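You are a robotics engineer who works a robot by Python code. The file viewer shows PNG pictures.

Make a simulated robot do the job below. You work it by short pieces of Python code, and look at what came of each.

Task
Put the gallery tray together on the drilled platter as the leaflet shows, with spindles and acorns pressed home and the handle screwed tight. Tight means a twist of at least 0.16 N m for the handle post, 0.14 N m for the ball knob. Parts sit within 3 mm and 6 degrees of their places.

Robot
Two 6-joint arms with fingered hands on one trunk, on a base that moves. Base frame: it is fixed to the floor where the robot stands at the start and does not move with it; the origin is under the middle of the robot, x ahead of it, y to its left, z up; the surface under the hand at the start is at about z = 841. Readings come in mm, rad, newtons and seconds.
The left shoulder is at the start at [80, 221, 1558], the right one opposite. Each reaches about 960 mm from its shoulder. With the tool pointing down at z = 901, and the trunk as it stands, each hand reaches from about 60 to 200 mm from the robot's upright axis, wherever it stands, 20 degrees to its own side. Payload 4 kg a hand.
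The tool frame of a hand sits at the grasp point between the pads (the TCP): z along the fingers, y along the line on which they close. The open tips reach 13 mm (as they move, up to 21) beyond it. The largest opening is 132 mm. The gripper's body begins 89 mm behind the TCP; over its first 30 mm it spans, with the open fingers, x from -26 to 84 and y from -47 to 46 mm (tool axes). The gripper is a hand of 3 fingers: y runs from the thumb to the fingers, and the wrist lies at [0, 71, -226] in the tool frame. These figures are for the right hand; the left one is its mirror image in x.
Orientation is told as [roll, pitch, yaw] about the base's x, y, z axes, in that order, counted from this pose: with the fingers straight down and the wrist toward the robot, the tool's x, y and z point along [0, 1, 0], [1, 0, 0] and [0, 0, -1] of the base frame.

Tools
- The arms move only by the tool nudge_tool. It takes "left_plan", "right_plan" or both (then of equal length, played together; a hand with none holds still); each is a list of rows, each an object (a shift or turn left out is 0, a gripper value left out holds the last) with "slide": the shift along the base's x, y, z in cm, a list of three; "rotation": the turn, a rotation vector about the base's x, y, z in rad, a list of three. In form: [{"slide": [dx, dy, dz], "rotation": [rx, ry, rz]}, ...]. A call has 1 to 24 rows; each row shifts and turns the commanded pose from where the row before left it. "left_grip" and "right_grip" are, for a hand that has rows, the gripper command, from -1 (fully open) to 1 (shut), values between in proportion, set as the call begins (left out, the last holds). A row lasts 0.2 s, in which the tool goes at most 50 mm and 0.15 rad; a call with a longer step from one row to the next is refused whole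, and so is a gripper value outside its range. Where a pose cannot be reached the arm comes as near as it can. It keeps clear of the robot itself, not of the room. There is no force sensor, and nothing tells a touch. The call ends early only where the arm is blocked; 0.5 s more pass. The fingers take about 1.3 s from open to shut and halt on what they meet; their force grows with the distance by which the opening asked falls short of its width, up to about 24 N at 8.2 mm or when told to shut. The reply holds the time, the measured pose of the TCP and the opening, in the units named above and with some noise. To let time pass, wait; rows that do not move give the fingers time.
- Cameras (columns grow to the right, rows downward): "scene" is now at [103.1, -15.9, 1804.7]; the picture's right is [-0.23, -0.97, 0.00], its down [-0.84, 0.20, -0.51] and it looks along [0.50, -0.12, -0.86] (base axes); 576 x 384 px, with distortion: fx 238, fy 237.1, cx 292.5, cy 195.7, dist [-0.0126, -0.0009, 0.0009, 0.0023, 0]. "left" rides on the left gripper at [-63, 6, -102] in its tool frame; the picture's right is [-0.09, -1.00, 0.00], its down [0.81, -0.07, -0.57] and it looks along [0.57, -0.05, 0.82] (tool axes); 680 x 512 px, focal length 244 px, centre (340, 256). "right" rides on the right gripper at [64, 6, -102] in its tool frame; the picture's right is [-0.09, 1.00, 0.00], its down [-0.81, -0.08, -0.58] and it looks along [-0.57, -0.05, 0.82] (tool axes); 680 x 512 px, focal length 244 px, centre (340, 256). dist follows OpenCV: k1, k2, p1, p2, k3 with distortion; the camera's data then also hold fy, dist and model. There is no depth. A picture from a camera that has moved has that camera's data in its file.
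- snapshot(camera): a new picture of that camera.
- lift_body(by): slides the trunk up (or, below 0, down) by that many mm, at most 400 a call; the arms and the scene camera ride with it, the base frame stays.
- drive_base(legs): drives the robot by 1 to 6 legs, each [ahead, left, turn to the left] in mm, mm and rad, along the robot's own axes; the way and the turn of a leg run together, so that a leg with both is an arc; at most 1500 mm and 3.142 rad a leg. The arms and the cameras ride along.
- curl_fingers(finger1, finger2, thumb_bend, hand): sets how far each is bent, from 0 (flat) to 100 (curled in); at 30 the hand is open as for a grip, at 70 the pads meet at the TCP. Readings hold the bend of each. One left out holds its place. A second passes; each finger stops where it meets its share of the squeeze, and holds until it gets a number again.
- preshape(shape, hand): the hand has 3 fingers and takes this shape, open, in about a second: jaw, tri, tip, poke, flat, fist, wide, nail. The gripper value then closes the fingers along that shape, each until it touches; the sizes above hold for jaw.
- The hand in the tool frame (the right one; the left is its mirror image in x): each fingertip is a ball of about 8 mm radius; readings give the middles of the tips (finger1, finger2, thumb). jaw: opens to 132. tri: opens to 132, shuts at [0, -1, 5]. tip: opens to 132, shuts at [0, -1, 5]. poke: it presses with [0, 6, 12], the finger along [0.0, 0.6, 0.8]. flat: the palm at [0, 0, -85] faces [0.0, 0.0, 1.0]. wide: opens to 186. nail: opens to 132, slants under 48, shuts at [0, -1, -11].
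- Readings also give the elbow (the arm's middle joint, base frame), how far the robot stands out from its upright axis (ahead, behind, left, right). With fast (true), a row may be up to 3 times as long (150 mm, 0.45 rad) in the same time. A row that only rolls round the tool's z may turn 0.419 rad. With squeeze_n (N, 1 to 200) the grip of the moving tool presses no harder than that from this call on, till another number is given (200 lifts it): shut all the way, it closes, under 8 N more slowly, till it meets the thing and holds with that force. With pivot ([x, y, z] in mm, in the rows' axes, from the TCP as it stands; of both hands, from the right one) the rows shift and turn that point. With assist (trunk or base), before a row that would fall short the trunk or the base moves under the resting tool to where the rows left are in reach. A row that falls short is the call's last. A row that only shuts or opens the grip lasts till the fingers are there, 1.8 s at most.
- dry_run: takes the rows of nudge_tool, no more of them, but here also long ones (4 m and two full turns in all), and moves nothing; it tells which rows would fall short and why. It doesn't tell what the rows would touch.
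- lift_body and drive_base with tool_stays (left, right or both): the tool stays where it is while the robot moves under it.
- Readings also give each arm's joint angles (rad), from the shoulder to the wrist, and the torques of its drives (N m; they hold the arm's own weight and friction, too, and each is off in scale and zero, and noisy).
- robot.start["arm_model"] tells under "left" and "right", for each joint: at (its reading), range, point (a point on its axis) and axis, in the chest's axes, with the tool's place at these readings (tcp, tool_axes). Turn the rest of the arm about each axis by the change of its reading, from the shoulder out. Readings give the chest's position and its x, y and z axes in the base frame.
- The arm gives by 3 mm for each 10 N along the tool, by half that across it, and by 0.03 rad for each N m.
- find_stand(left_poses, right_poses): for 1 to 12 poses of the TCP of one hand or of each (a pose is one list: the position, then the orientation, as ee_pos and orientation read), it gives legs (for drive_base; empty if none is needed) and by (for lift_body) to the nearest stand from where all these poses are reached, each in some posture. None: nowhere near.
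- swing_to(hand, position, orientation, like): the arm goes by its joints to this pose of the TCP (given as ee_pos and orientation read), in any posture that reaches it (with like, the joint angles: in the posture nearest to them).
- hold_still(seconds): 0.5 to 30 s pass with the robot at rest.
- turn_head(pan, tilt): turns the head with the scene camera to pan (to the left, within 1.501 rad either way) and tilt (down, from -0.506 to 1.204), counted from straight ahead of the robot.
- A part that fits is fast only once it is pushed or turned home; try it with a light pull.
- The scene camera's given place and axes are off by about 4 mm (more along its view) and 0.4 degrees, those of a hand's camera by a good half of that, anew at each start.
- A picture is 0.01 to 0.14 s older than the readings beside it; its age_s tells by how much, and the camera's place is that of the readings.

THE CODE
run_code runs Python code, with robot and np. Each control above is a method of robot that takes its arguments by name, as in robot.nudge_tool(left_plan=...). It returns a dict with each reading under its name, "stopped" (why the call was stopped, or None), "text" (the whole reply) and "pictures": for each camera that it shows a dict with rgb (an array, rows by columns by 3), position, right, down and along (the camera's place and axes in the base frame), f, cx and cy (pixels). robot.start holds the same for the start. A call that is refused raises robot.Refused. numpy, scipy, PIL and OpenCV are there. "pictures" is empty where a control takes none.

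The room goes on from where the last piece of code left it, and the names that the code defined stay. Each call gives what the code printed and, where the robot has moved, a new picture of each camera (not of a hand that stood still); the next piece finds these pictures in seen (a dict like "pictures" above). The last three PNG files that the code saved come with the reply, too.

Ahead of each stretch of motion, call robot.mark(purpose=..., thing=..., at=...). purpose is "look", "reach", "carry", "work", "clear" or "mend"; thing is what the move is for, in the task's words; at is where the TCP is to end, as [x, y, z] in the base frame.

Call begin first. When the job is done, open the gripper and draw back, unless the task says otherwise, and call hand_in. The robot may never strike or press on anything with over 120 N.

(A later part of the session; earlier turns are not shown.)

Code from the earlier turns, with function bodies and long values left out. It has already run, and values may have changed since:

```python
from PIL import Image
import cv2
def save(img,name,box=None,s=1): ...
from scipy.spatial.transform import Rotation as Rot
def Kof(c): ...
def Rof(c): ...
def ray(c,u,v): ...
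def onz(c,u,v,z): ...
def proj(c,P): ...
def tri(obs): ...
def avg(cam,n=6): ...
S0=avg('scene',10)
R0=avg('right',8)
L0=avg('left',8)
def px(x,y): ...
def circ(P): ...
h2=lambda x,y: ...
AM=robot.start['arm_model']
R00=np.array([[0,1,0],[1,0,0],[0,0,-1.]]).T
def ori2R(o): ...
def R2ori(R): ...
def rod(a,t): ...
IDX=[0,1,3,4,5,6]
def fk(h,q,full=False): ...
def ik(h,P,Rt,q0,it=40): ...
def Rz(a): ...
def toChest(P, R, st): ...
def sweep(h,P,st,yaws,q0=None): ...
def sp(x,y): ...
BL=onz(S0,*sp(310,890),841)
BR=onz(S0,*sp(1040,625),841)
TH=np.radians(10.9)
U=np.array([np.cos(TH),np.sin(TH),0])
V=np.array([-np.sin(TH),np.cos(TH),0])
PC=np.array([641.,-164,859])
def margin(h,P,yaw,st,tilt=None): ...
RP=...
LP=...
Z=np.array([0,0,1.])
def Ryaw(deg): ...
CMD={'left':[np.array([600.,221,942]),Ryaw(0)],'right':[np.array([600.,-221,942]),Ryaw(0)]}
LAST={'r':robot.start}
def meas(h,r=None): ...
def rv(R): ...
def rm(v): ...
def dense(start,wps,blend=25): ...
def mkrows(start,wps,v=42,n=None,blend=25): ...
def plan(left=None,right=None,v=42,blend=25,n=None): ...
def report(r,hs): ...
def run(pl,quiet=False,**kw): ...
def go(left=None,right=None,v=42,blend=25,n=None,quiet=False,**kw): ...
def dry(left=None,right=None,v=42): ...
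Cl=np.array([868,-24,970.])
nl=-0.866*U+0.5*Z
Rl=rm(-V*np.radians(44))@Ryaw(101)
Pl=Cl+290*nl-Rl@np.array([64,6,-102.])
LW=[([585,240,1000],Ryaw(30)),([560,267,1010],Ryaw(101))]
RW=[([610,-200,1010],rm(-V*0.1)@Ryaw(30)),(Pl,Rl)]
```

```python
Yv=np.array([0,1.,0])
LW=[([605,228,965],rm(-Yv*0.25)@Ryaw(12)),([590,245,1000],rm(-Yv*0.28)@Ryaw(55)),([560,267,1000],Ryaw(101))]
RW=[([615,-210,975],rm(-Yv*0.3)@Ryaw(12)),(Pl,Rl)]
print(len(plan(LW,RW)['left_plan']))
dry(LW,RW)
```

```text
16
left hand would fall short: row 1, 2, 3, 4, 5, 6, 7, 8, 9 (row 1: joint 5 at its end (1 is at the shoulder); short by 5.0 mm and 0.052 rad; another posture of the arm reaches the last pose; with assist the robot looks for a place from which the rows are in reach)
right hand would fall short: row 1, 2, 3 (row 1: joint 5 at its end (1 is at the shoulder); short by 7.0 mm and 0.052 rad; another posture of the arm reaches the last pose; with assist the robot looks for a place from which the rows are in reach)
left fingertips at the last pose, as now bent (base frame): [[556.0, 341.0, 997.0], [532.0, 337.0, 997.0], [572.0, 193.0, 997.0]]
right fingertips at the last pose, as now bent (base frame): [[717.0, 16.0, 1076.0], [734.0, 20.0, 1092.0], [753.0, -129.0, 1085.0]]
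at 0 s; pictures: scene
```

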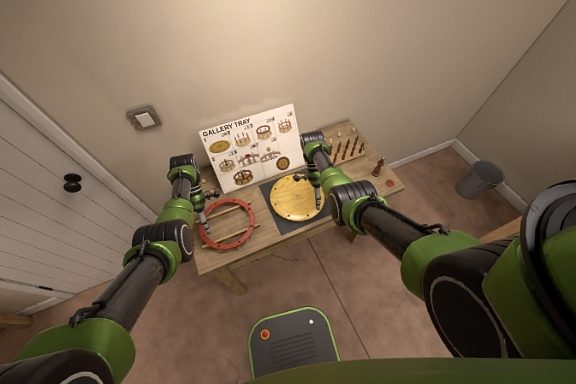

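```python
def chest(r=None):
    r=r or LAST['r']; return np.array(r['chest position'],float),np.array(r['chest axes'],float).T
def jpath(h,rows,show=True):
    c,A=chest();q=np.array(LAST['r'][h+'_joint angles'],float);p,R=CMD[h][0].copy(),CMD[h][1].copy();out=[]
    for row in rows:
        p=p+10*np.array(row['slide']);R=rm(row['rotation'])@R
        q,e=ik(h,A.T@(p-c),A.T@R,q);out.append(np.r_[q[IDX],e])
        if show: print(p.round(),q[IDX],round(e,3))
    return np.array(out)
pl=plan(LW,RW)
jpath('left',pl['left_plan']);
LW=[([630,225,955],rm(-Yv*0.2)@Ryaw(0)),([660,245,1000],rm(-Yv*0.4)@Ryaw(45)),([560,267,1000],Ryaw(101))]
RW=[([630,-215,955],rm(-Yv*0.2)@Ryaw(0)),(Pl,Rl)]
pl=plan(LW,RW,blend=12)
jpath('left',pl['left_plan']);print();jpath('right',pl['right_plan']);
print(robot.dry_run(**pl)['text'])
```

```text
[601. 223. 947.] [ 0.01  0.62  0.76  0.03 -2.03  0.04] 0.004
[603. 225. 956.] [ 0.03  0.52  0.98  0.08 -2.03  0.11] 0.018
[604. 228. 965.] [ 0.04  0.44  1.15  0.13 -2.02  0.18] 0.0
[602. 231. 971.] [ 0.07  0.42  1.19  0.21 -2.03  0.3 ] 0.0
[600. 234. 977.] [ 0.09  0.4   1.24  0.29 -2.02  0.41] 0.0
[597. 237. 983.] [ 0.11  0.38  1.28  0.37 -2.01  0.53] 0.0
[595. 240. 989.] [ 0.13  0.35  1.33  0.44 -1.99  0.65] 0.0
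[592. 243. 995.] [ 0.15  0.33  1.38  0.51 -1.96  0.77] 0.0
[ 589.  246. 1000.] [ 0.17  0.3   1.42  0.57 -1.93  0.88] 0.0
[ 585.  249. 1000.] [ 0.18  0.3   1.43  0.6  -1.91  1.01] 0.0
[ 580.  252. 1000.] [ 0.19  0.3   1.43  0.63 -1.88  1.13] 0.0
[ 575.  256. 1000.] [ 0.2   0.29  1.44  0.66 -1.85  1.25] 0.0
[ 571.  259. 1000.] [ 0.21  0.28  1.45  0.68 -1.82  1.36] 0.0
[ 566.  262. 1000.] [ 0.23  0.28  1.45  0.69 -1.78  1.48] 0.0
[ 562.  266. 1000.] [ 0.24  0.27  1.46  0.7  -1.74  1.59] 0.0
[ 560.  267. 1000.] [ 0.24  0.27  1.47  0.71 -1.73  1.64] 0.0
[611. 222. 947.] [ 0.    0.65  0.72 -0.   -1.99 -0.  ] 0.0
[629. 225. 955.] [ 0.01  0.58  0.88 -0.   -1.96 -0.01] 0.0
[635. 228. 962.] [ 0.03  0.57  0.93  0.08 -1.96  0.09] 0.0
[640. 231. 969.] [ 0.06  0.55  0.98  0.16 -1.95  0.19] 0.0
[644. 235. 977.] [ 0.08  0.53  1.03  0.24 -1.94  0.29] 0.0
[649. 238. 984.] [ 0.1   0.51  1.08  0.32 -1.91  0.39] 0.0
[654. 241. 991.] [ 0.12  0.48  1.13  0.39 -1.88  0.5 ] 0.0
[659. 244. 998.] [ 0.13  0.46  1.18  0.45 -1.84  0.6 ] 0.0
[ 651.  247. 1000.] [ 0.14  0.44  1.22  0.49 -1.83  0.72] 0.0
[ 639.  250. 1000.] [ 0.15  0.41  1.26  0.53 -1.83  0.85] 0.0
[ 626.  252. 1000.] [ 0.16  0.39  1.29  0.57 -1.82  0.98] 0.0
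[ 614.  255. 1000.] [ 0.18  0.37  1.33  0.61 -1.81  1.11] 0.0
[ 602.  258. 1000.] [ 0.19  0.35  1.36  0.64 -1.8   1.23] 0.0
[ 590.  261. 1000.] [ 0.2   0.32  1.39  0.66 -1.78  1.36] 0.0
[ 577.  263. 1000.] [ 0.22  0.3   1.42  0.68 -1.76  1.47] 0.0
[ 565.  266. 1000.] [ 0.24  0.28  1.45  0.7  -1.74  1.59] 0.0
[ 560.  267. 1000.] [ 0.24  0.27  1.47  0.71 -1.73  1.64] 0.0

[ 610. -219.  947.] [-0.    0.65  0.71  0.   -1.99  0.  ] 0.0
[ 629. -215.  955.] [-0.01  0.58  0.87  0.01 -1.96  0.01] 0.0
[ 637. -204.  964.] [-0.05  0.57  0.92 -0.07 -1.96 -0.05] 0.0
[ 645. -193.  973.] [-0.1   0.56  0.97 -0.16 -1.95 -0.12] 0.0
[ 652. -182.  982.] [-0.14  0.55  1.01 -0.24 -1.93 -0.19] 0.0
[ 660. -171.  991.] [-0.17  0.54  1.05 -0.32 -1.91 -0.27] 0.0
[ 667. -160. 1000.] [-0.21  0.53  1.08 -0.39 -1.88 -0.34] 0.0
[ 675. -149. 1009.] [-0.24  0.51  1.11 -0.47 -1.85 -0.41] 0.0
[ 682. -137. 1019.] [-0.27  0.5   1.14 -0.54 -1.8  -0.49] 0.0
[ 689. -126. 1028.] [-0.3   0.49  1.17 -0.6  -1.75 -0.56] 0.0
[ 697. -115. 1037.] [-0.33  0.48  1.2  -0.67 -1.69 -0.63] 0.0
[ 704. -104. 1046.] [-0.35  0.46  1.23 -0.72 -1.63 -0.7 ] 0.0
[ 712.  -93. 1055.] [-0.37  0.45  1.25 -0.77 -1.56 -0.77] 0.0
[ 719.  -82. 1064.] [-0.38  0.44  1.27 -0.81 -1.48 -0.84] 0.0
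[ 727.  -71. 1073.] [-0.39  0.43  1.29 -0.85 -1.4  -0.91] 0.0
[ 734.  -60. 1082.] [-0.4   0.42  1.31 -0.88 -1.31 -0.98] 0.0
[ 737.  -55. 1086.] [-0.4   0.42  1.31 -0.88 -1.27 -1.  ] 0.0
every row is in reach
left fingertips at the last pose, as now bent (base frame): [[556.0, 342.0, 997.0], [533.0, 337.0, 997.0], [573.0, 193.0, 998.0]]
right fingertips at the last pose, as now bent (base frame): [[717.0, 16.0, 1076.0], [734.0, 20.0, 1092.0], [753.0, -128.0, 1085.0]]
at 0 s; pictures: scene
```

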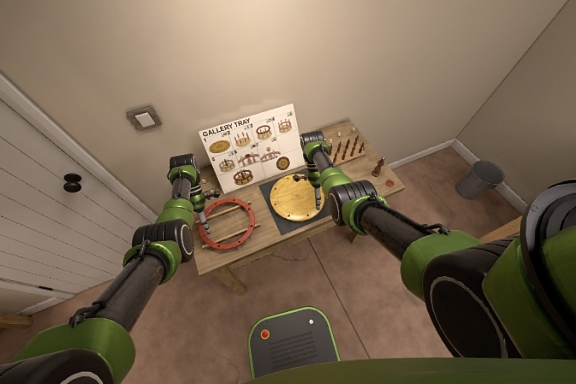

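```python
robot.mark(purpose='look',thing='leaflet',at=[float(a) for a in Pl])
r=run(pl)
print(r['text'])
R1=avg('right',5);L1=avg('left',5);S1=avg('scene',5)
save(R1['rgb'],'a.png',(150,0,530,300),4)
save(S1['rgb'],'b.png',(150,90,420,290),5)
```

```text
t=4.8 left pos [ 559.5  267.  1000.9] err [-0.5  0.   0.9] rot err(mrad) [2.75 1.55 0.22] w 132.0 stopped: None
t=4.8 right pos [ 735.4  -55.  1088.2] err [-1.9   0.17  2.11] rot err(mrad) [ 0.25  5.08 -0.3 ] w 132.2 stopped: None
time: 4.8
left_ee_pos: [559.5, 267.0, 1000.9]
left_orientation: [0.001, -0.003, 1.763]
left_grip_width: 132.0
left_shape: jaw
left_bend: [30.0, 30.0, 30.0]
left_fingertips: [[-11.6, 74.2, 4.9], [12.0, 73.6, 4.8], [-0.2, -75.4, 3.6]]
left_joint angles: [0.243, 0.262, 0.0, 1.485, 0.707, -1.737, 1.646]
left_joint torques: [-1.96, 13.79, 1.07, 8.61, 0.28, -0.21, -0.14]
left_elbow: [211.1, 254.5, 1208.3]
right_ee_pos: [735.4, -55.0, 1088.2]
right_orientation: [-0.763, 0.0, 1.762]
right_grip_width: 132.2
right_shape: jaw
right_bend: [30.0, 30.0, 30.0]
right_fingertips: [[12.8, 74.0, 5.4], [-10.8, 73.8, 4.8], [0.7, -74.9, 4.1]]
right_joint angles: [-0.4, 0.41, 0.0, 1.339, -0.88, -1.286, -1.018]
right_joint torques: [1.01, 20.88, -1.7, 5.83, -0.38, 0.1, 0.24]
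right_elbow: [251.4, -147.9, 1231.8]
left joints allow a turn about the tool's z of: [0.349, -1.222]
right joints allow a turn about the tool's z of: [4.363, -1.396]
trunk travel left (down, up): [-811.0, 29.0]
robot x, y, heading: [-2.2, 1.1, -0.004]
stands out: [766.0, 290.0, 396.0, 314.0]
chest position: [3.6, 1.6, 1558.4]
chest axes: [[1.0, 0.0, -0.0028], [0.0, 1.0, -0.0007], [0.0028, 0.0007, 1.0]]
head pan, tilt: [-0.234, 1.028]
at 5 s; pictures: scene, right, left, a.png, b.png
```

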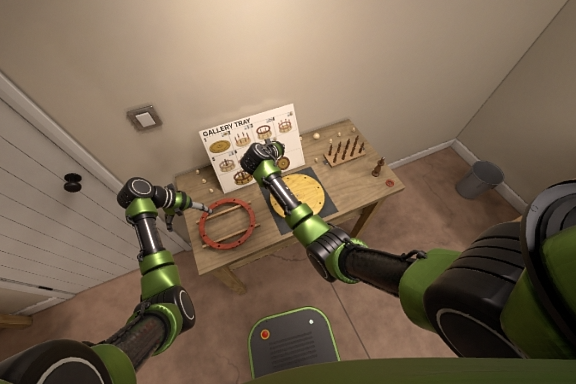

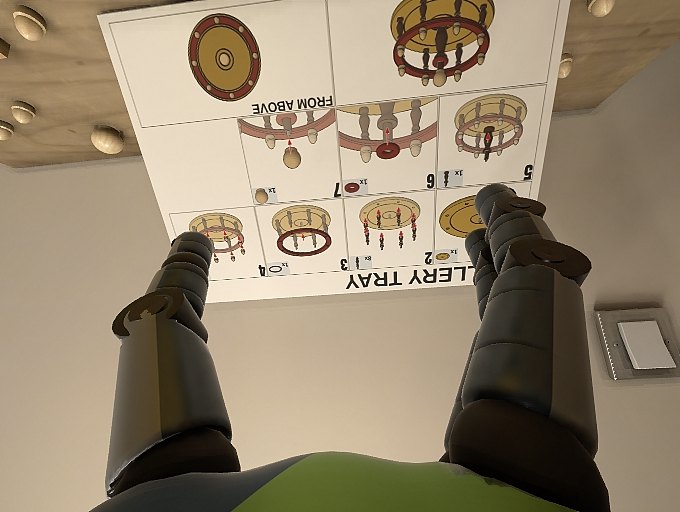

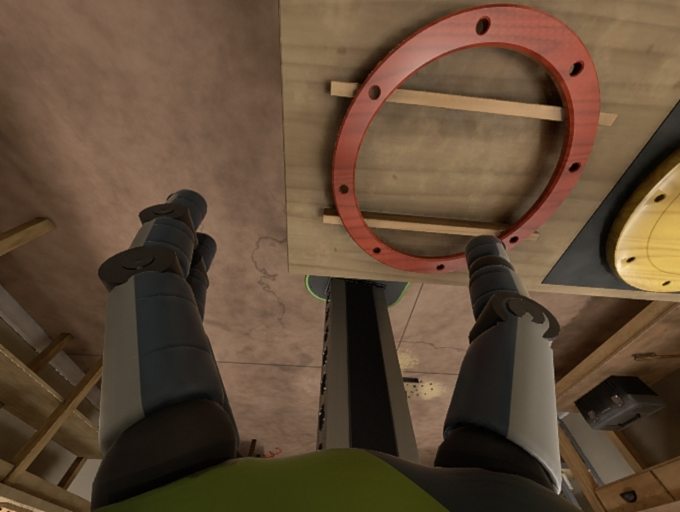

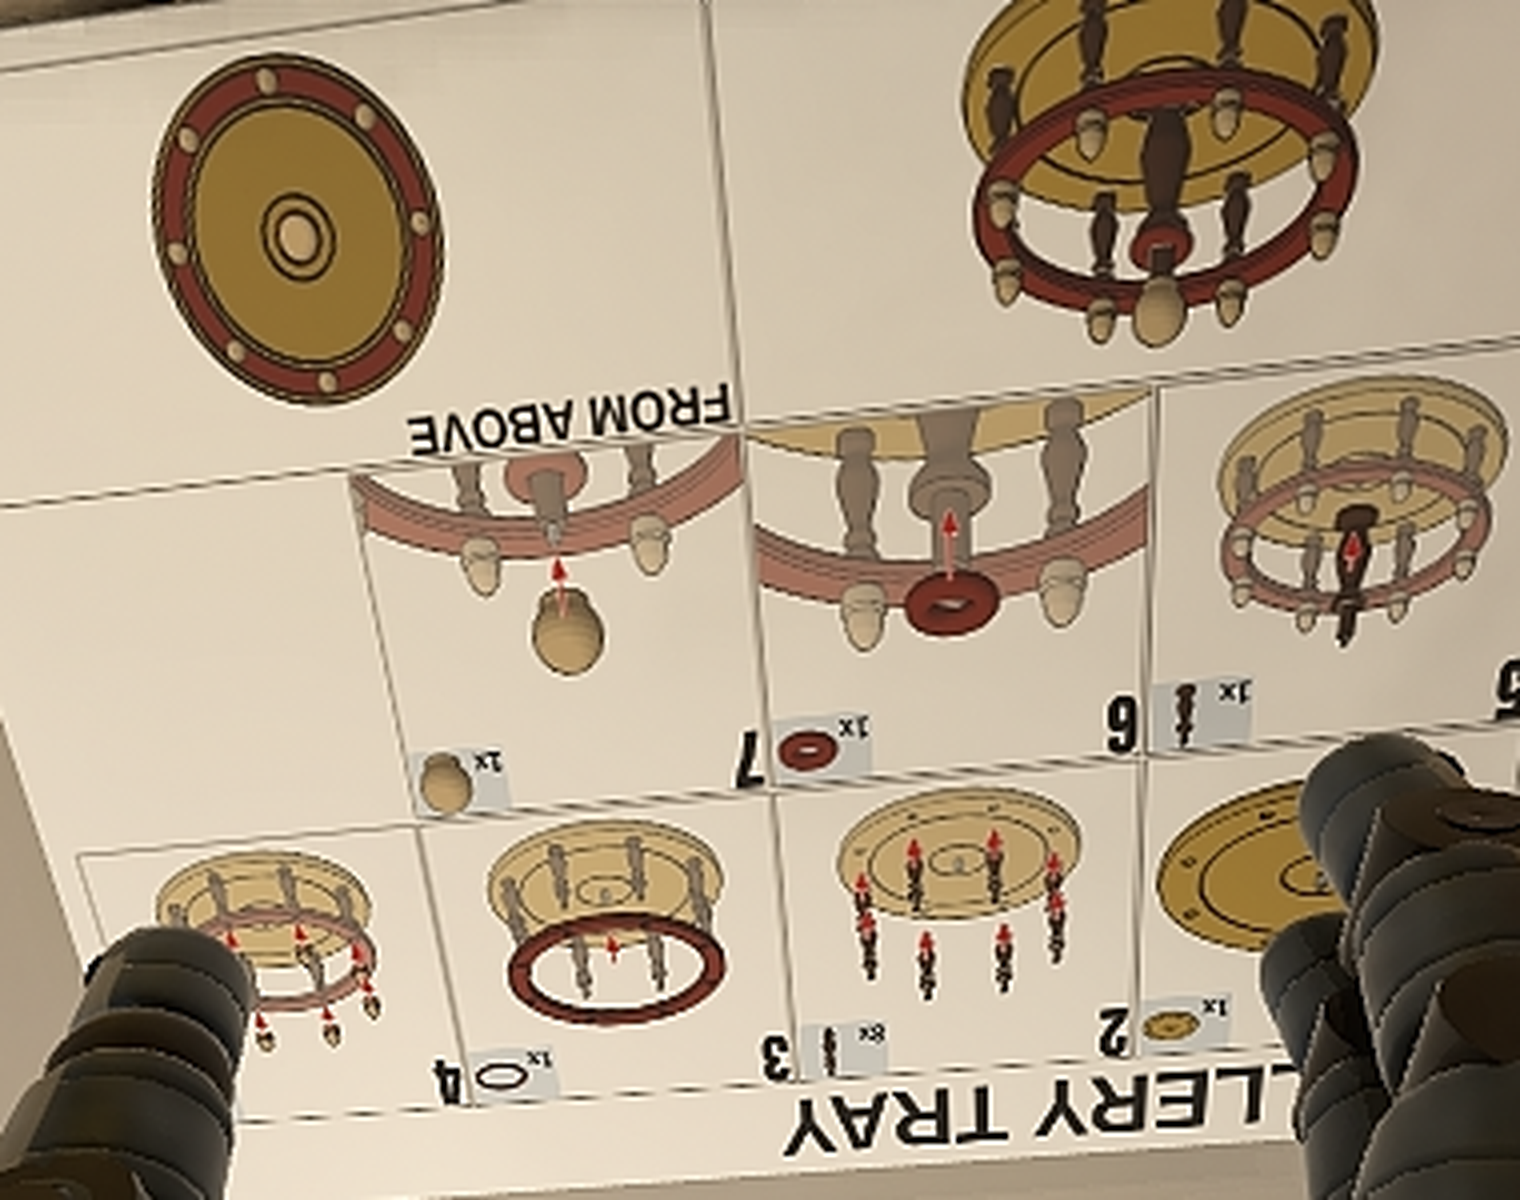

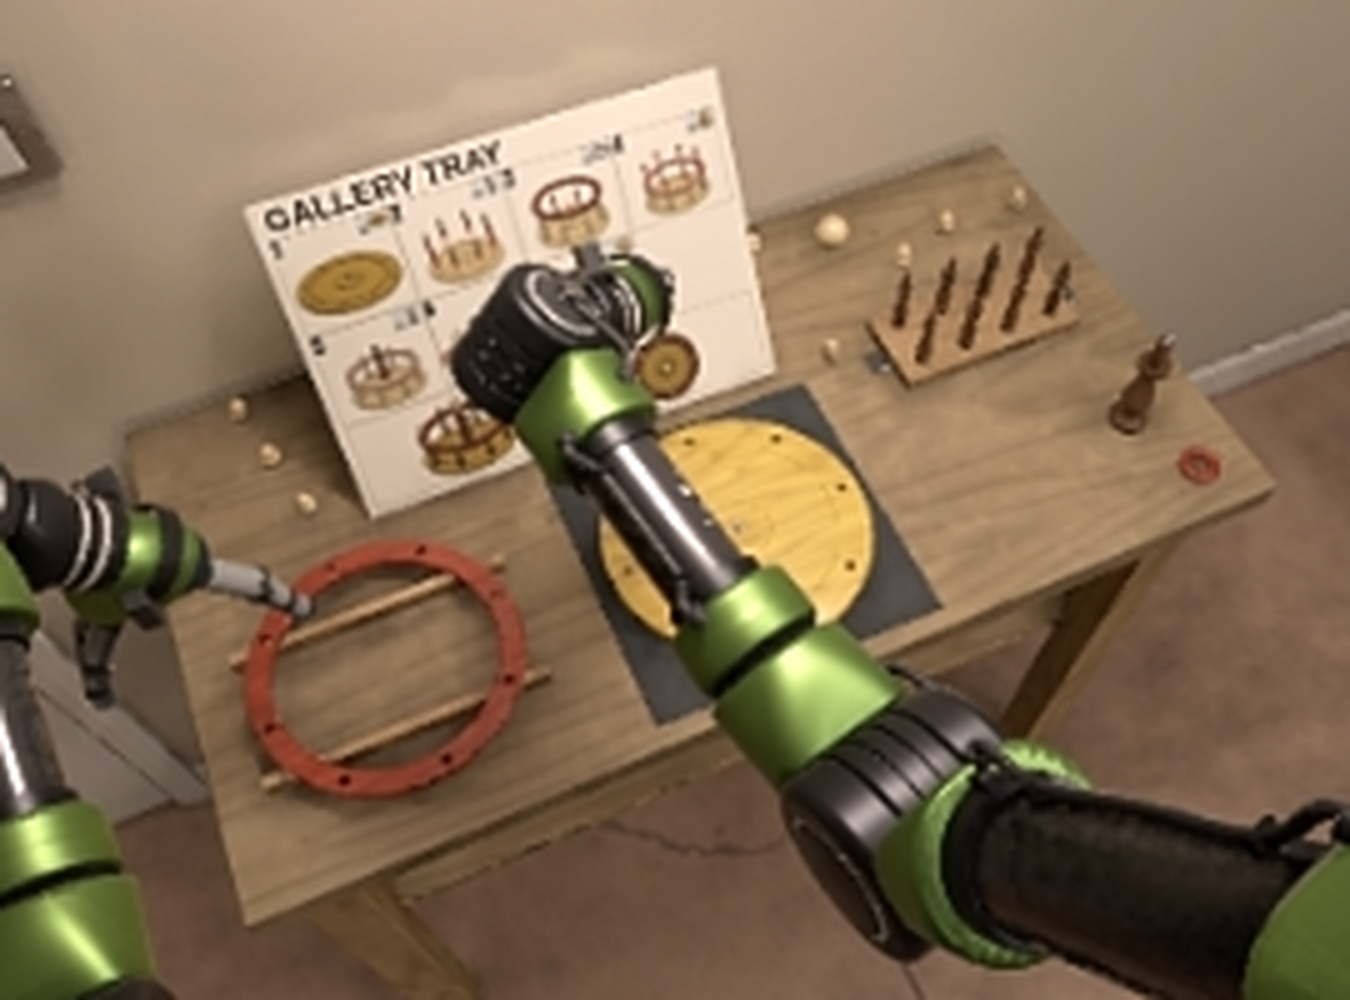

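```python
def p5(x,y): return (150+(x+0.5)/5-0.5,90+(y+0.5)/5-0.5)
OFF=np.array([-8.5,3,0])
for n,(x,y,z) in dict(ball=(832,230,862),acB=(755,241,855),a1=(830,349,855),a2=(904,254,855),a3=(947,219,855),a4=(1018,197,855),l1=(306,501,855),l2=(270,455,855),l3=(238,408,855),
   f1=(922,360,862),f2=(966,346,862),f3=(1009,329,862),f4=(1051,312,862),b1=(899,325,862),b2=(942,310,862),rk=(911,382,862),rk2=(866,325,862),rk3=(1079,318,862)).items():
    print(n,onz(S1,*p5(x,y),z)+OFF)
print('ball',tri([(S1,*p5(832,230)),(R1,107,139)]),onz(R1,107,139,862))
for p in [(29,25),(23,112),(4,131)]: print(onz(R1,*p,855))
print('table',onz(S1,*p5(1000,143),841)+OFF,onz(S1,*p5(125,435),841)+OFF)
# ring holes from the two left views
a=[(446,299),(616,466),(812,483),(1013,359),(1166,50)]
for pa,pb in zip(a,[(483,26),(375,92),(344,189),(377,251),(441,267)]): print(tri([(L0,*h2(*pa)),(L1,*pb)]))
for d,lat,cz in [(400,0,1520),(400,0,1450),(380,0,1450),(380,0,1520),(400,0,1400)]:
    b=PC-d*U+lat*V; st=(b[0],b[1],TH,cz)
    print(d,lat,cz,[round(max(margin('right',P,y,st)[0] for y in ys),2) for P,ys in [((990,-574,855),(130,160)),((1005,-365,860),(130,160)),((1005,-280,855),(130,160)),((1005,-280,855),(100,)),((880,-520,925),(101,)),((533,-185,1000),(101,)),((620,-56,1000),(101,)),((662,-272,1000),(101,))]])
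```

```text
ball [ 985.78 -356.65  862.  ]
acB [ 995.84 -272.84  855.  ]
a1 [ 830.8  -309.91  855.  ]
a2 [ 939.92 -424.95  855.  ]
a3 [ 979.34 -487.63  855.  ]
a4 [ 993.73 -576.4   855.  ]
l1 [767.55 224.69 855.  ]
l2 [829.48 255.8  855.  ]
l3 [894.91 284.6  855.  ]
f1 [ 790.17 -394.16  862.  ]
f2 [ 797.28 -443.61  862.  ]
f3 [ 808.54 -494.29  862.  ]
f4 [ 820.28 -544.97  862.  ]
b1 [ 839.67 -385.84  862.  ]
b2 [ 848.86 -435.65  862.  ]
rk [ 765.88 -374.5   862.  ]
rk2 [ 847.5  -352.75  862.  ]
rk3 [ 805.95 -570.15  862.  ]
ball (array([ 994.74, -364.58,  852.7 ]), [array([0.7 , 1.01]), array([4.33, 4.24])]) [ 972.14 -353.29  862.  ]
[ 825.87 -311.53  855.  ]
[ 932.66 -420.84  855.  ]
[ 969.55 -479.57  855.  ]
table [1096.44 -596.39  841.  ] [898.95 400.47 841.  ]
(array([682.15, 199.3 , 868.69]), [array([-1.23, -0.35]), array([-1.06,  1.32])])
(array([624.61, 257.98, 869.25]), [array([-1.25, -0.24]), array([-0.65,  1.49])])
(array([542.73, 258.49, 869.41]), [array([-0.99, -0.23]), array([-0.21,  0.86])])
(array([484.08, 201.03, 869.68]), [array([-0.93, -0.11]), array([-0.07,  0.49])])
(array([485.37, 120.6 , 872.24]), [array([-2.25,  0.41]), array([-0.06,  0.72])])
400 0 1520 [np.float64(0.18), np.float64(-0.02), np.float64(-0.1), np.float64(-0.28), np.float64(0.54), np.float64(-0.58), np.float64(-0.37), np.float64(-0.18)]
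400 0 1450 [np.float64(0.67), np.float64(0.56), np.float64(0.5), np.float64(-0.15), np.float64(0.39), np.float64(-0.86), np.float64(-0.6), np.float64(-0.38)]
380 0 1450 [np.float64(0.77), np.float64(0.66), np.float64(0.68), np.float64(-0.09), np.float64(0.38), np.float64(-0.93), np.float64(-0.65), np.float64(-0.42)]
380 0 1520 [np.float64(0.35), np.float64(0.45), np.float64(-0.12), np.float64(-0.22), np.float64(0.53), np.float64(-0.63), np.float64(-0.41), np.float64(-0.21)]
400 0 1400 [np.float64(0.71), np.float64(0.73), np.float64(0.67), np.float64(-0.07), np.float64(0.28), np.float64(-0.98), np.float64(-0.73), np.float64(-0.52)]
at 5 s; pictures: none, as the robot has not moved
```

```python
yy=np.arange(0,171,10)
for drop in (500,560,620,680):
    print('drop',drop)
    for rr in (200,280,360,440,520,600,680):
        st=(0,0,0,1558)
        s=''.join('%3d '%y if margin('right',[80+rr,-221,1558-drop],y,st)[0]>0.04 else '  . ' for y in yy)
        print(rr,s)
```

```text
drop 500
200   .   .   .   .   .   .   .   .   .   . 100 110 120 130 140 150 160 170 
280   .   .   .   .   .   .   .   .   .   . 100 110 120 130 140 150 160 170 
360   .   .   .   .   .   .   .   .   .   . 100 110 120 130 140 150 160 170 
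440   .   .   .   .   .   .   .   .   .  90 100 110 120 130 140 150 160 170 
520   .   .   .   .   .   .   .   .  80  90 100 110 120 130 140 150 160 170 
600   .   .   .   .   .   .  60  70  80  90 100 110 120 130 140 150 160 170 
680   .   .   .   .   .   .   .   .   .   .   . 110 120 130 140 150 160 170 
drop 560
200   .   .   .   .   .   .   .   .   .  90 100 110 120 130 140 150 160 170 
280   .   .   .   .   .   .   .   .   .  90 100 110 120 130 140 150 160 170 
360   .   .   .   .   .   .   .   .   .  90 100 110 120 130 140 150 160 170 
440   .   .   .   .   .   .   .   .  80  90 100 110 120 130 140 150 160 170 
520   .   .   .   .   .   .   .  70  80  90 100 110 120 130 140 150 160 170 
600   .   .   .   .   .   .  60  70  80  90 100 110 120 130 140 150 160 170 
680   .   .   .   .   .   .   .   .   .   .   .   .   . 130 140 150 160 170 
drop 620
200   .   .   .   .   .   .   .   .  80  90 100 110 120 130 140 150 160 170 
280   .   .   .   .   .   .   .  70  80  90 100 110 120 130 140 150 160 170 
360   .   .   .   .   .   .   .  70  80  90 100 110 120 130 140 150 160 170 
440   .   .   .   .   .   .  60  70  80  90 100 110 120 130 140 150 160 170 
520   .   .  20  30  40  50  60  70  80  90 100 110 120 130 140 150 160 170 
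600   .   .   .   .   .   .   .   .   .  90 100 110 120 130 140 150 160 170 
680   .   .   .   .   .   .   .   .   .   .   .   .   .   .   .   .   .   . 
drop 680
200   .   .   .   .   .   .  60  70  80  90 100 110 120 130 140 150 160 170 
280   .   .   .   .   .   .  60  70  80  90 100 110 120 130 140 150 160 170 
360   .   .   .   .   .  50  60  70  80  90 100 110 120 130 140 150 160 170 
440   .   .   .  30  40  50  60  70  80  90 100 110 120 130 140 150 160 170 
520   .   .   .   .   .   .  60  70  80  90 100 110 120 130 140 150 160 170 
600   .   .   .   .   .   .   .   .   .   .   .   .   . 130 140 150 160 170 
680   .   .   .   .   .   .   .   .   .   .   .   .   .   .   .   .   .   .
at 5 s; pictures: none, as the robot has not moved
```

```python
RW=[([690,-240,1010],Ryaw(150))];LW=[([500,228,985],Ryaw(140))]
pl=plan(LW,RW);t=robot.dry_run(**pl)['text'];print(t)
if 'every row' in t:
    robot.mark(purpose='reach',thing='spindles',at=[690,-240,1010])
    r=run(pl)
    R2=avg('right',5);L2=avg('left',5)
    save(R2['rgb'],'a.png',None,2);save(L2['rgb'],'b.png',None,2)
    print(r['text'])
```

```text
every row is in reach
left fingertips at the last pose, as now bent (base frame): [[450.0, 284.0, 982.0], [434.0, 266.0, 982.0], [556.0, 179.0, 982.0]]
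right fingertips at the last pose, as now bent (base frame): [[619.0, -214.0, 1007.0], [631.0, -193.0, 1007.0], [754.0, -278.0, 1007.0]]
t=7.8 left pos [498.4 226.5 987.6] err [-1.6 -1.5  2.6] rot err(mrad) [-0.88  2.05 -5.46] w 132.0 stopped: None
t=7.8 right pos [ 689.6 -241.2 1011. ] err [-0.4 -1.2  1. ] rot err(mrad) [5.46 1.47 1.  ] w 132.2 stopped: None
time: 7.8
left_ee_pos: [498.4, 226.5, 987.6]
left_orientation: [0.002, -0.001, 2.438]
left_grip_width: 132.0
left_shape: jaw
left_bend: [30.0, 30.0, 30.0]
left_fingertips: [[-11.6, 74.2, 4.9], [12.0, 73.6, 4.8], [-0.2, -75.4, 3.6]]
left_joint angles: [0.141, -0.038, 0.0, 1.813, 0.52, -1.306, 2.281]
left_joint torques: [-2.13, 9.04, 0.9, 9.08, 0.16, 0.09, -0.14]
left_elbow: [103.2, 225.0, 1181.5]
right_ee_pos: [689.6, -241.2, 1011.0]
right_orientation: [-0.004, -0.004, 2.619]
right_grip_width: 132.2
right_shape: jaw
right_bend: [30.0, 30.0, 30.0]
right_fingertips: [[12.8, 74.0, 5.4], [-10.8, 73.8, 4.8], [0.7, -74.9, 4.1]]
right_joint angles: [-0.026, 0.463, 0.0, 1.216, -0.386, -1.089, -2.515]
right_joint torques: [0.58, 21.41, -1.71, 5.56, -0.3, 0.08, 0.21]
right_elbow: [278.0, -214.9, 1245.2]
left joints allow a turn about the tool's z of: [1.047, -0.524]
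right joints allow a turn about the tool's z of: [1.571, -0.349]
trunk travel left (down, up): [-811.0, 29.0]
robot x, y, heading: [-2.2, 1.1, -0.004]
stands out: [768.0, 290.0, 332.0, 320.0]
chest position: [4.2, -0.8, 1557.7]
chest axes: [[1.0, 0.0, -0.0026], [0.0, 1.0, 0.0], [0.0026, 0.0, 1.0]]
head pan, tilt: [-0.234, 1.028]
at 8 s; pictures: scene, right, left, a.png, b.png
```

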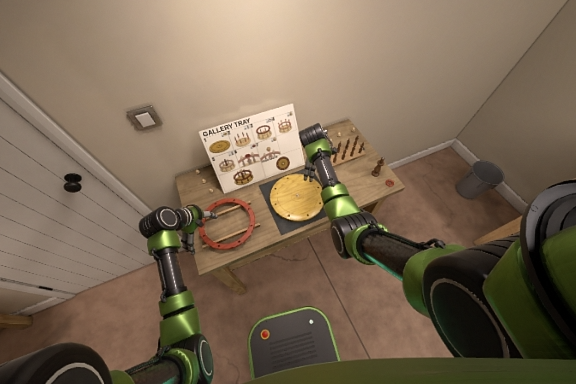

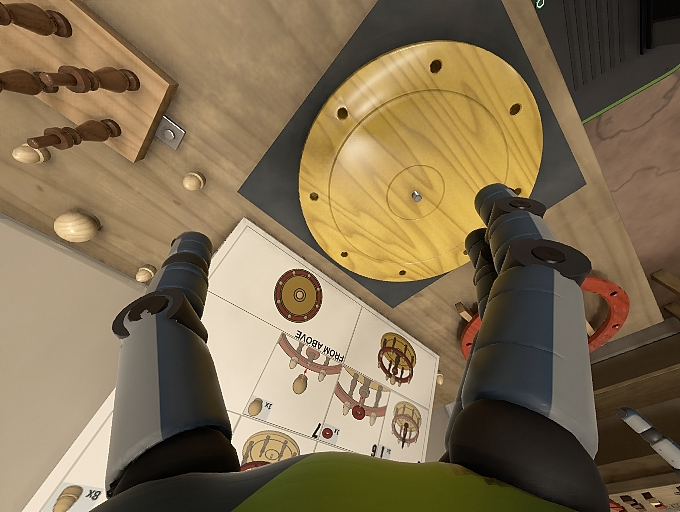

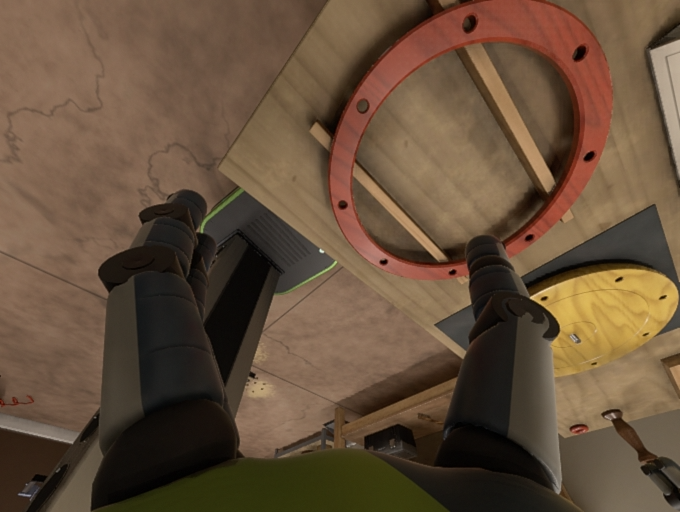

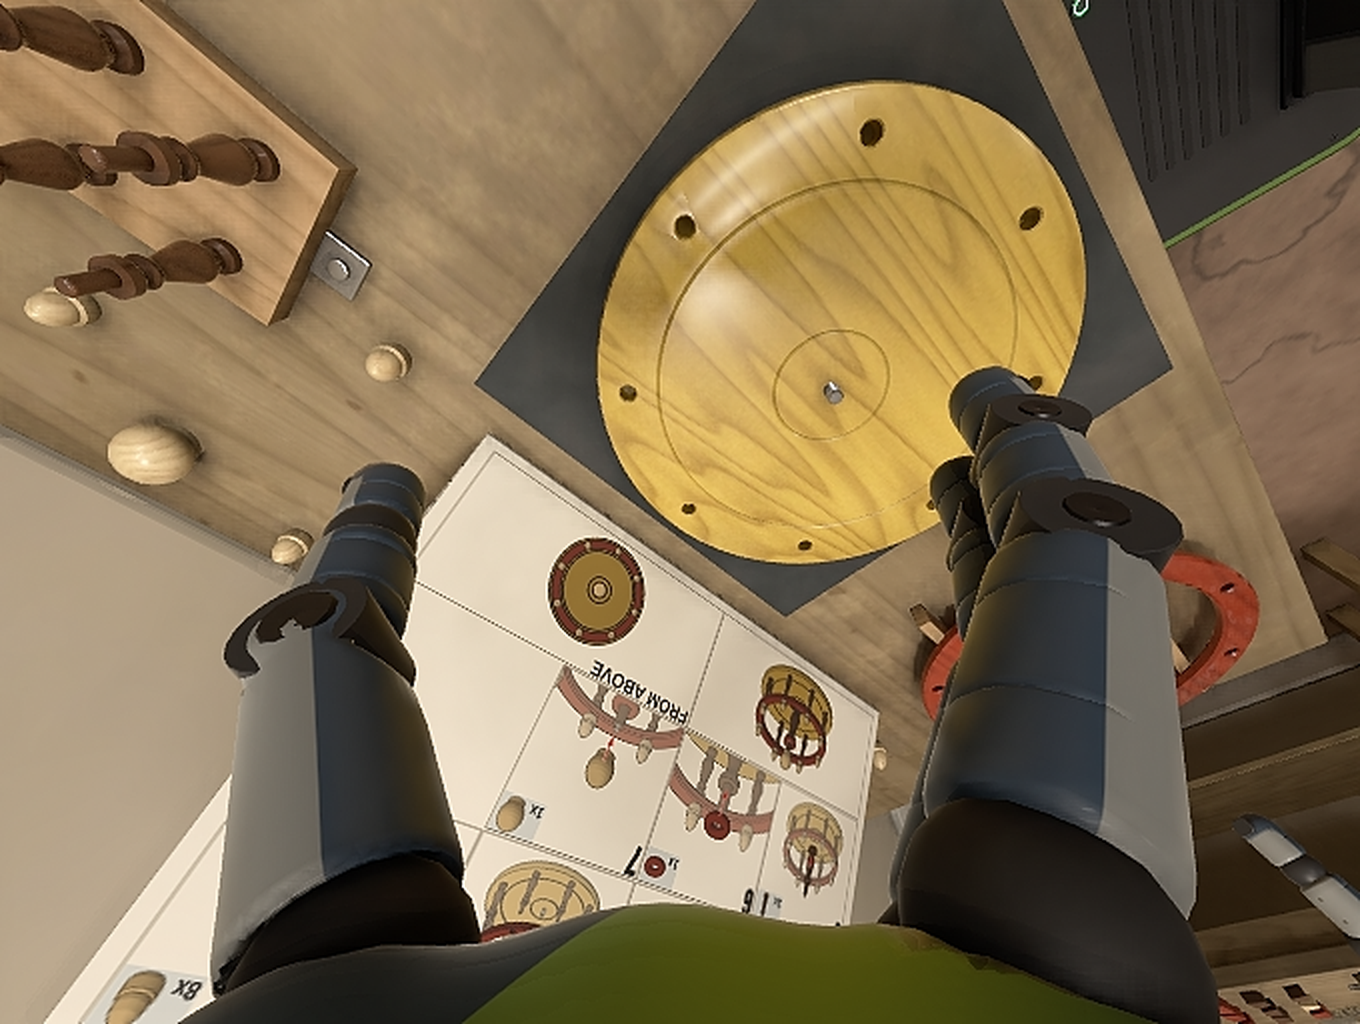

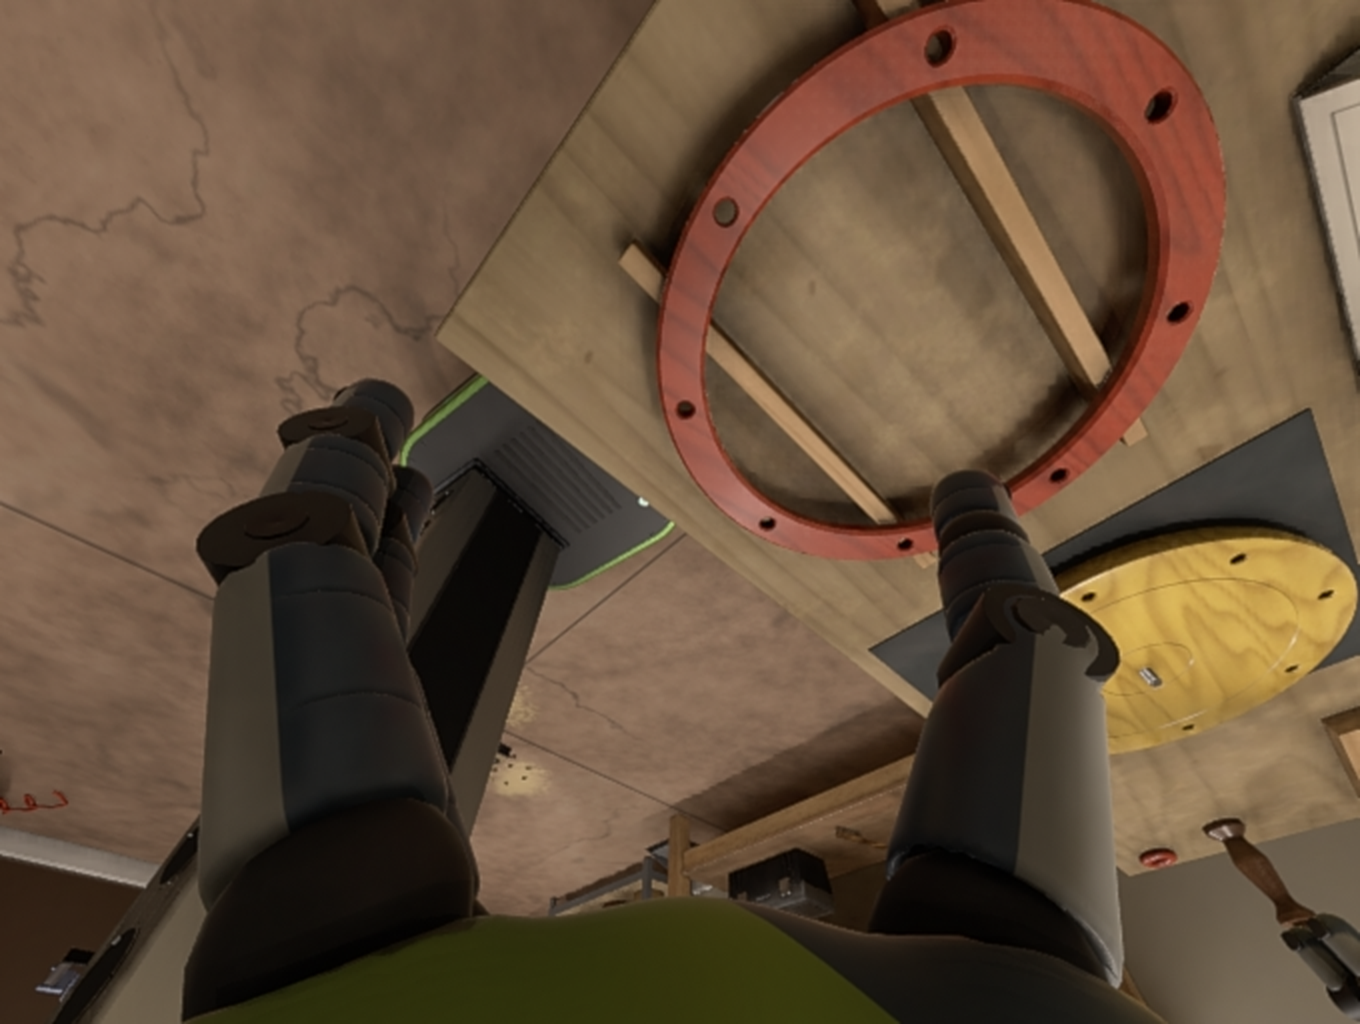

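```python
def leg_to(x,y,h):
    x0,y0,h0=LAST['r']['robot x, y, heading'];d=Rz(-h0)[:2,:2]@np.array([x-x0,y-y0]);t=h-h0
    M=np.eye(2) if abs(t)<1e-6 else np.array([[np.sin(t),-(1-np.cos(t))],[1-np.cos(t),np.sin(t)]])/t
    a=np.linalg.solve(M,d);return [float(a[0]),float(a[1]),float(t)]
b=PC-400*U+20*V
lg=leg_to(b[0],b[1],TH);print(lg)
robot.mark(purpose='reach',thing='spindles',at=[690,-240,1010])
r=robot.drive_base(legs=[lg],tool_stays='both');LAST['r']=r
print(r['text']);report(r,['left','right'])
R3=avg('right',5);L3=avg('left',5);S3=avg('scene',5)
```

```text
[225.36106308727523, -243.45717040116145, 0.19424088846738194]
time: 15.0
left_ee_pos: [496.7, 225.9, 989.3]
left_orientation: [0.006, -0.002, 2.439]
left_grip_width: 132.0
left_shape: jaw
left_bend: [30.0, 30.0, 30.0]
left_fingertips: [[-11.6, 74.2, 4.9], [12.0, 73.6, 4.8], [-0.2, -75.4, 3.6]]
left_joint angles: [0.822, -0.197, 0.0, 1.97, 0.712, -1.819, 1.595]
left_joint torques: [-1.96, 5.61, 1.18, 8.49, 0.24, -0.3, -0.19]
left_elbow: [259.2, -22.9, 1183.2]
right_ee_pos: [685.8, -243.0, 1012.0]
right_orientation: [0.002, 0.001, 2.619]
right_grip_width: 132.2
right_shape: jaw
right_bend: [30.0, 30.0, 30.0]
right_fingertips: [[12.8, 74.0, 5.4], [-10.8, 73.8, 4.8], [0.7, -74.9, 4.1]]
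right_joint angles: [-0.504, -0.11, 0.0, 1.953, -0.649, -1.562, -2.014]
right_joint torques: [1.4, 8.83, -1.79, 5.81, -0.28, -0.06, 0.05]
right_elbow: [363.8, -426.2, 1181.0]
trunk travel left (down, up): [-811.0, 29.0]
robot x, y, heading: [244.3, -217.5, 0.188]
stands out: [501.0, 290.0, 513.0, 317.0]
chest position: [246.5, -219.6, 1558.4]
chest axes: [[0.982, 0.1891, -0.0014], [-0.1891, 0.982, -0.0006], [0.0012, 0.0009, 1.0]]
head pan, tilt: [-0.234, 1.028]
t=15.0 left pos [496.7 225.9 989.3] err [-3.3 -2.1  4.3] rot err(mrad) [-3.3   5.4  -4.45] w 132.0 stopped: None
t=15.0 right pos [ 685.8 -243.  1012. ] err [-4.2 -3.   2. ] rot err(mrad) [-2.23  0.13  1.01] w 132.2 stopped: None
at 15 s; pictures: scene
```

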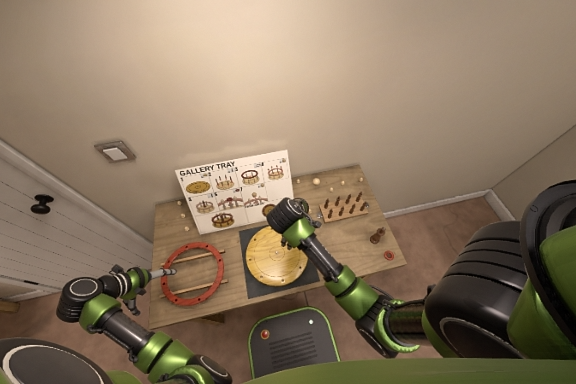

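```python
from scipy.ndimage import map_coordinates, gaussian_filter
def rect(c,P,half=10,res=0.1,ax=(np.array([1.,0,0]),np.array([0,1.,0]))):
    g=np.arange(-half,half+res/2,res);X,Y=np.meshgrid(g,g)
    W=np.array(P)+X[...,None]*ax[0]+Y[...,None]*ax[1]
    uv=proj(c,W.reshape(-1,3)).reshape(len(g),len(g),2).astype(np.float32)
    return cv2.remap(c['rgb'],uv[...,0],uv[...,1],cv2.INTER_CUBIC)
def holeP(k,c=None,r=110,th=None,z=None):
    c=PC if c is None else c; a=(TH if th is None else th)+k*np.pi/4
    return np.array([c[0]+r*np.cos(a),c[1]+r*np.sin(a),c[2] if z is None else z])
rows=[]
for c in (R0,R2,R3,L2):
    rows.append(np.hstack([rect(c,holeP(k),9,0.1) for k in range(8)]))
RC=np.array([583.5,159,867.])
for c in (L0,L1,L2,L3):
    rows.append(np.hstack([rect(c,holeP(k,RC,108.5,np.radians(22)),9,0.1) for k in range(8)]))
Image.fromarray(np.vstack(rows)).save('a.png')
print(R2['position'],R3['position'],R2['along'],R3['along'])
```

```text
[ 652.7 -293.  1113. ] [ 650.1 -294.8 1113.2] [ 0.33  0.47 -0.82] [ 0.33  0.47 -0.82]
at 15 s; pictures: a.png
```

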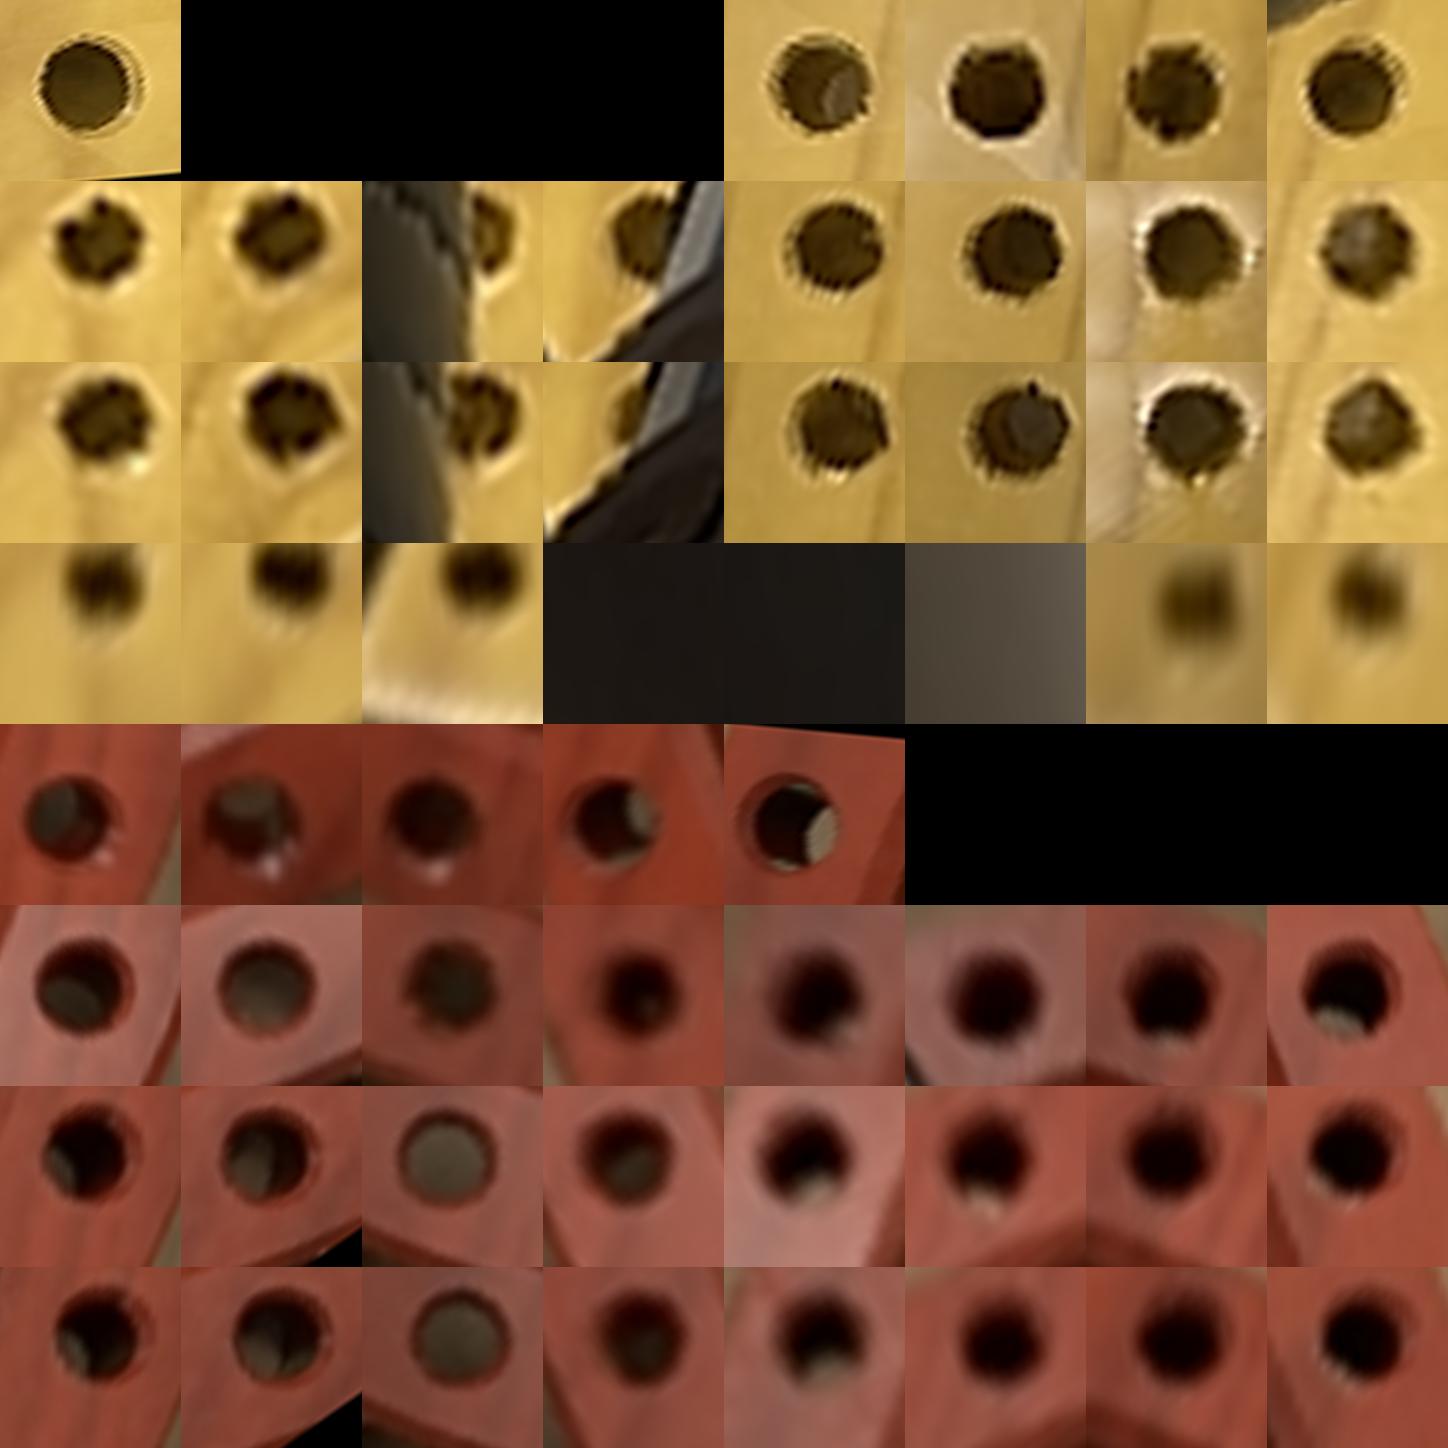

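```python
for i in range(3):
    s=robot.snapshot(camera='right');print(list(s.keys()) if i==0 else '',s.get('time'),s.get('right_ee_pos'),s.get('right_orientation'),s['pictures']['right']['position'],s['pictures']['right']['along'].tolist())
print(s['text'])
for i in range(4):
    r=robot.hold_still(seconds=0.5);s=robot.snapshot(camera='right')
    print(r['time'],r['right_ee_pos'],r['right_orientation'],r['right_joint angles'],r['right_joint torques'],r['chest position'],s['pictures']['right']['position'],s['pictures']['right']['along'].tolist())
LAST['r']=r
```

```text
['stopped', 'text', 'taken', 'pictures'] None None None [ 650.1 -294.8 1113.2] [0.3322, 0.4684, -0.8187]
 None None None [ 650.1 -294.8 1113.2] [0.3322, 0.4684, -0.8187]
 None None None [ 650.1 -294.8 1113.2] [0.3322, 0.4684, -0.8187]
taken
15.5 [685.6, -243.1, 1012.1] [0.002, 0.001, 2.619] [-0.504, -0.11, 0.0, 1.953, -0.649, -1.562, -2.014] [1.76, 9.42, -1.77, 5.41, -0.31, 0.02, 0.12] [246.2, -219.9, 1558.4] [ 650.  -294.9 1113.3] [0.3322, 0.4686, -0.8186]
16.0 [685.7, -243.0, 1012.2] [0.002, 0.001, 2.619] [-0.504, -0.11, 0.0, 1.953, -0.649, -1.562, -2.014] [0.72, 8.29, -2.19, 6.55, -0.33, 0.05, 0.11] [246.2, -219.7, 1558.4] [ 650.  -294.8 1113.3] [0.3323, 0.4686, -0.8185]
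16.5 [685.7, -243.0, 1012.1] [0.002, 0.001, 2.619] [-0.504, -0.11, 0.0, 1.953, -0.649, -1.562, -2.014] [0.68, 8.53, -1.52, 5.52, -0.31, 0.05, 0.09] [246.3, -219.7, 1558.4] [ 650.  -294.8 1113.3] [0.3322, 0.4686, -0.8186]
17.0 [685.7, -243.0, 1012.1] [0.002, 0.001, 2.619] [-0.504, -0.11, 0.0, 1.953, -0.649, -1.562, -2.014] [1.39, 9.25, -1.07, 5.82, -0.34, 0.0, 0.12] [246.2, -219.7, 1558.4] [ 650.  -294.8 1113.3] [0.3322, 0.4686, -0.8186]
at 17 s; pictures: scene
```

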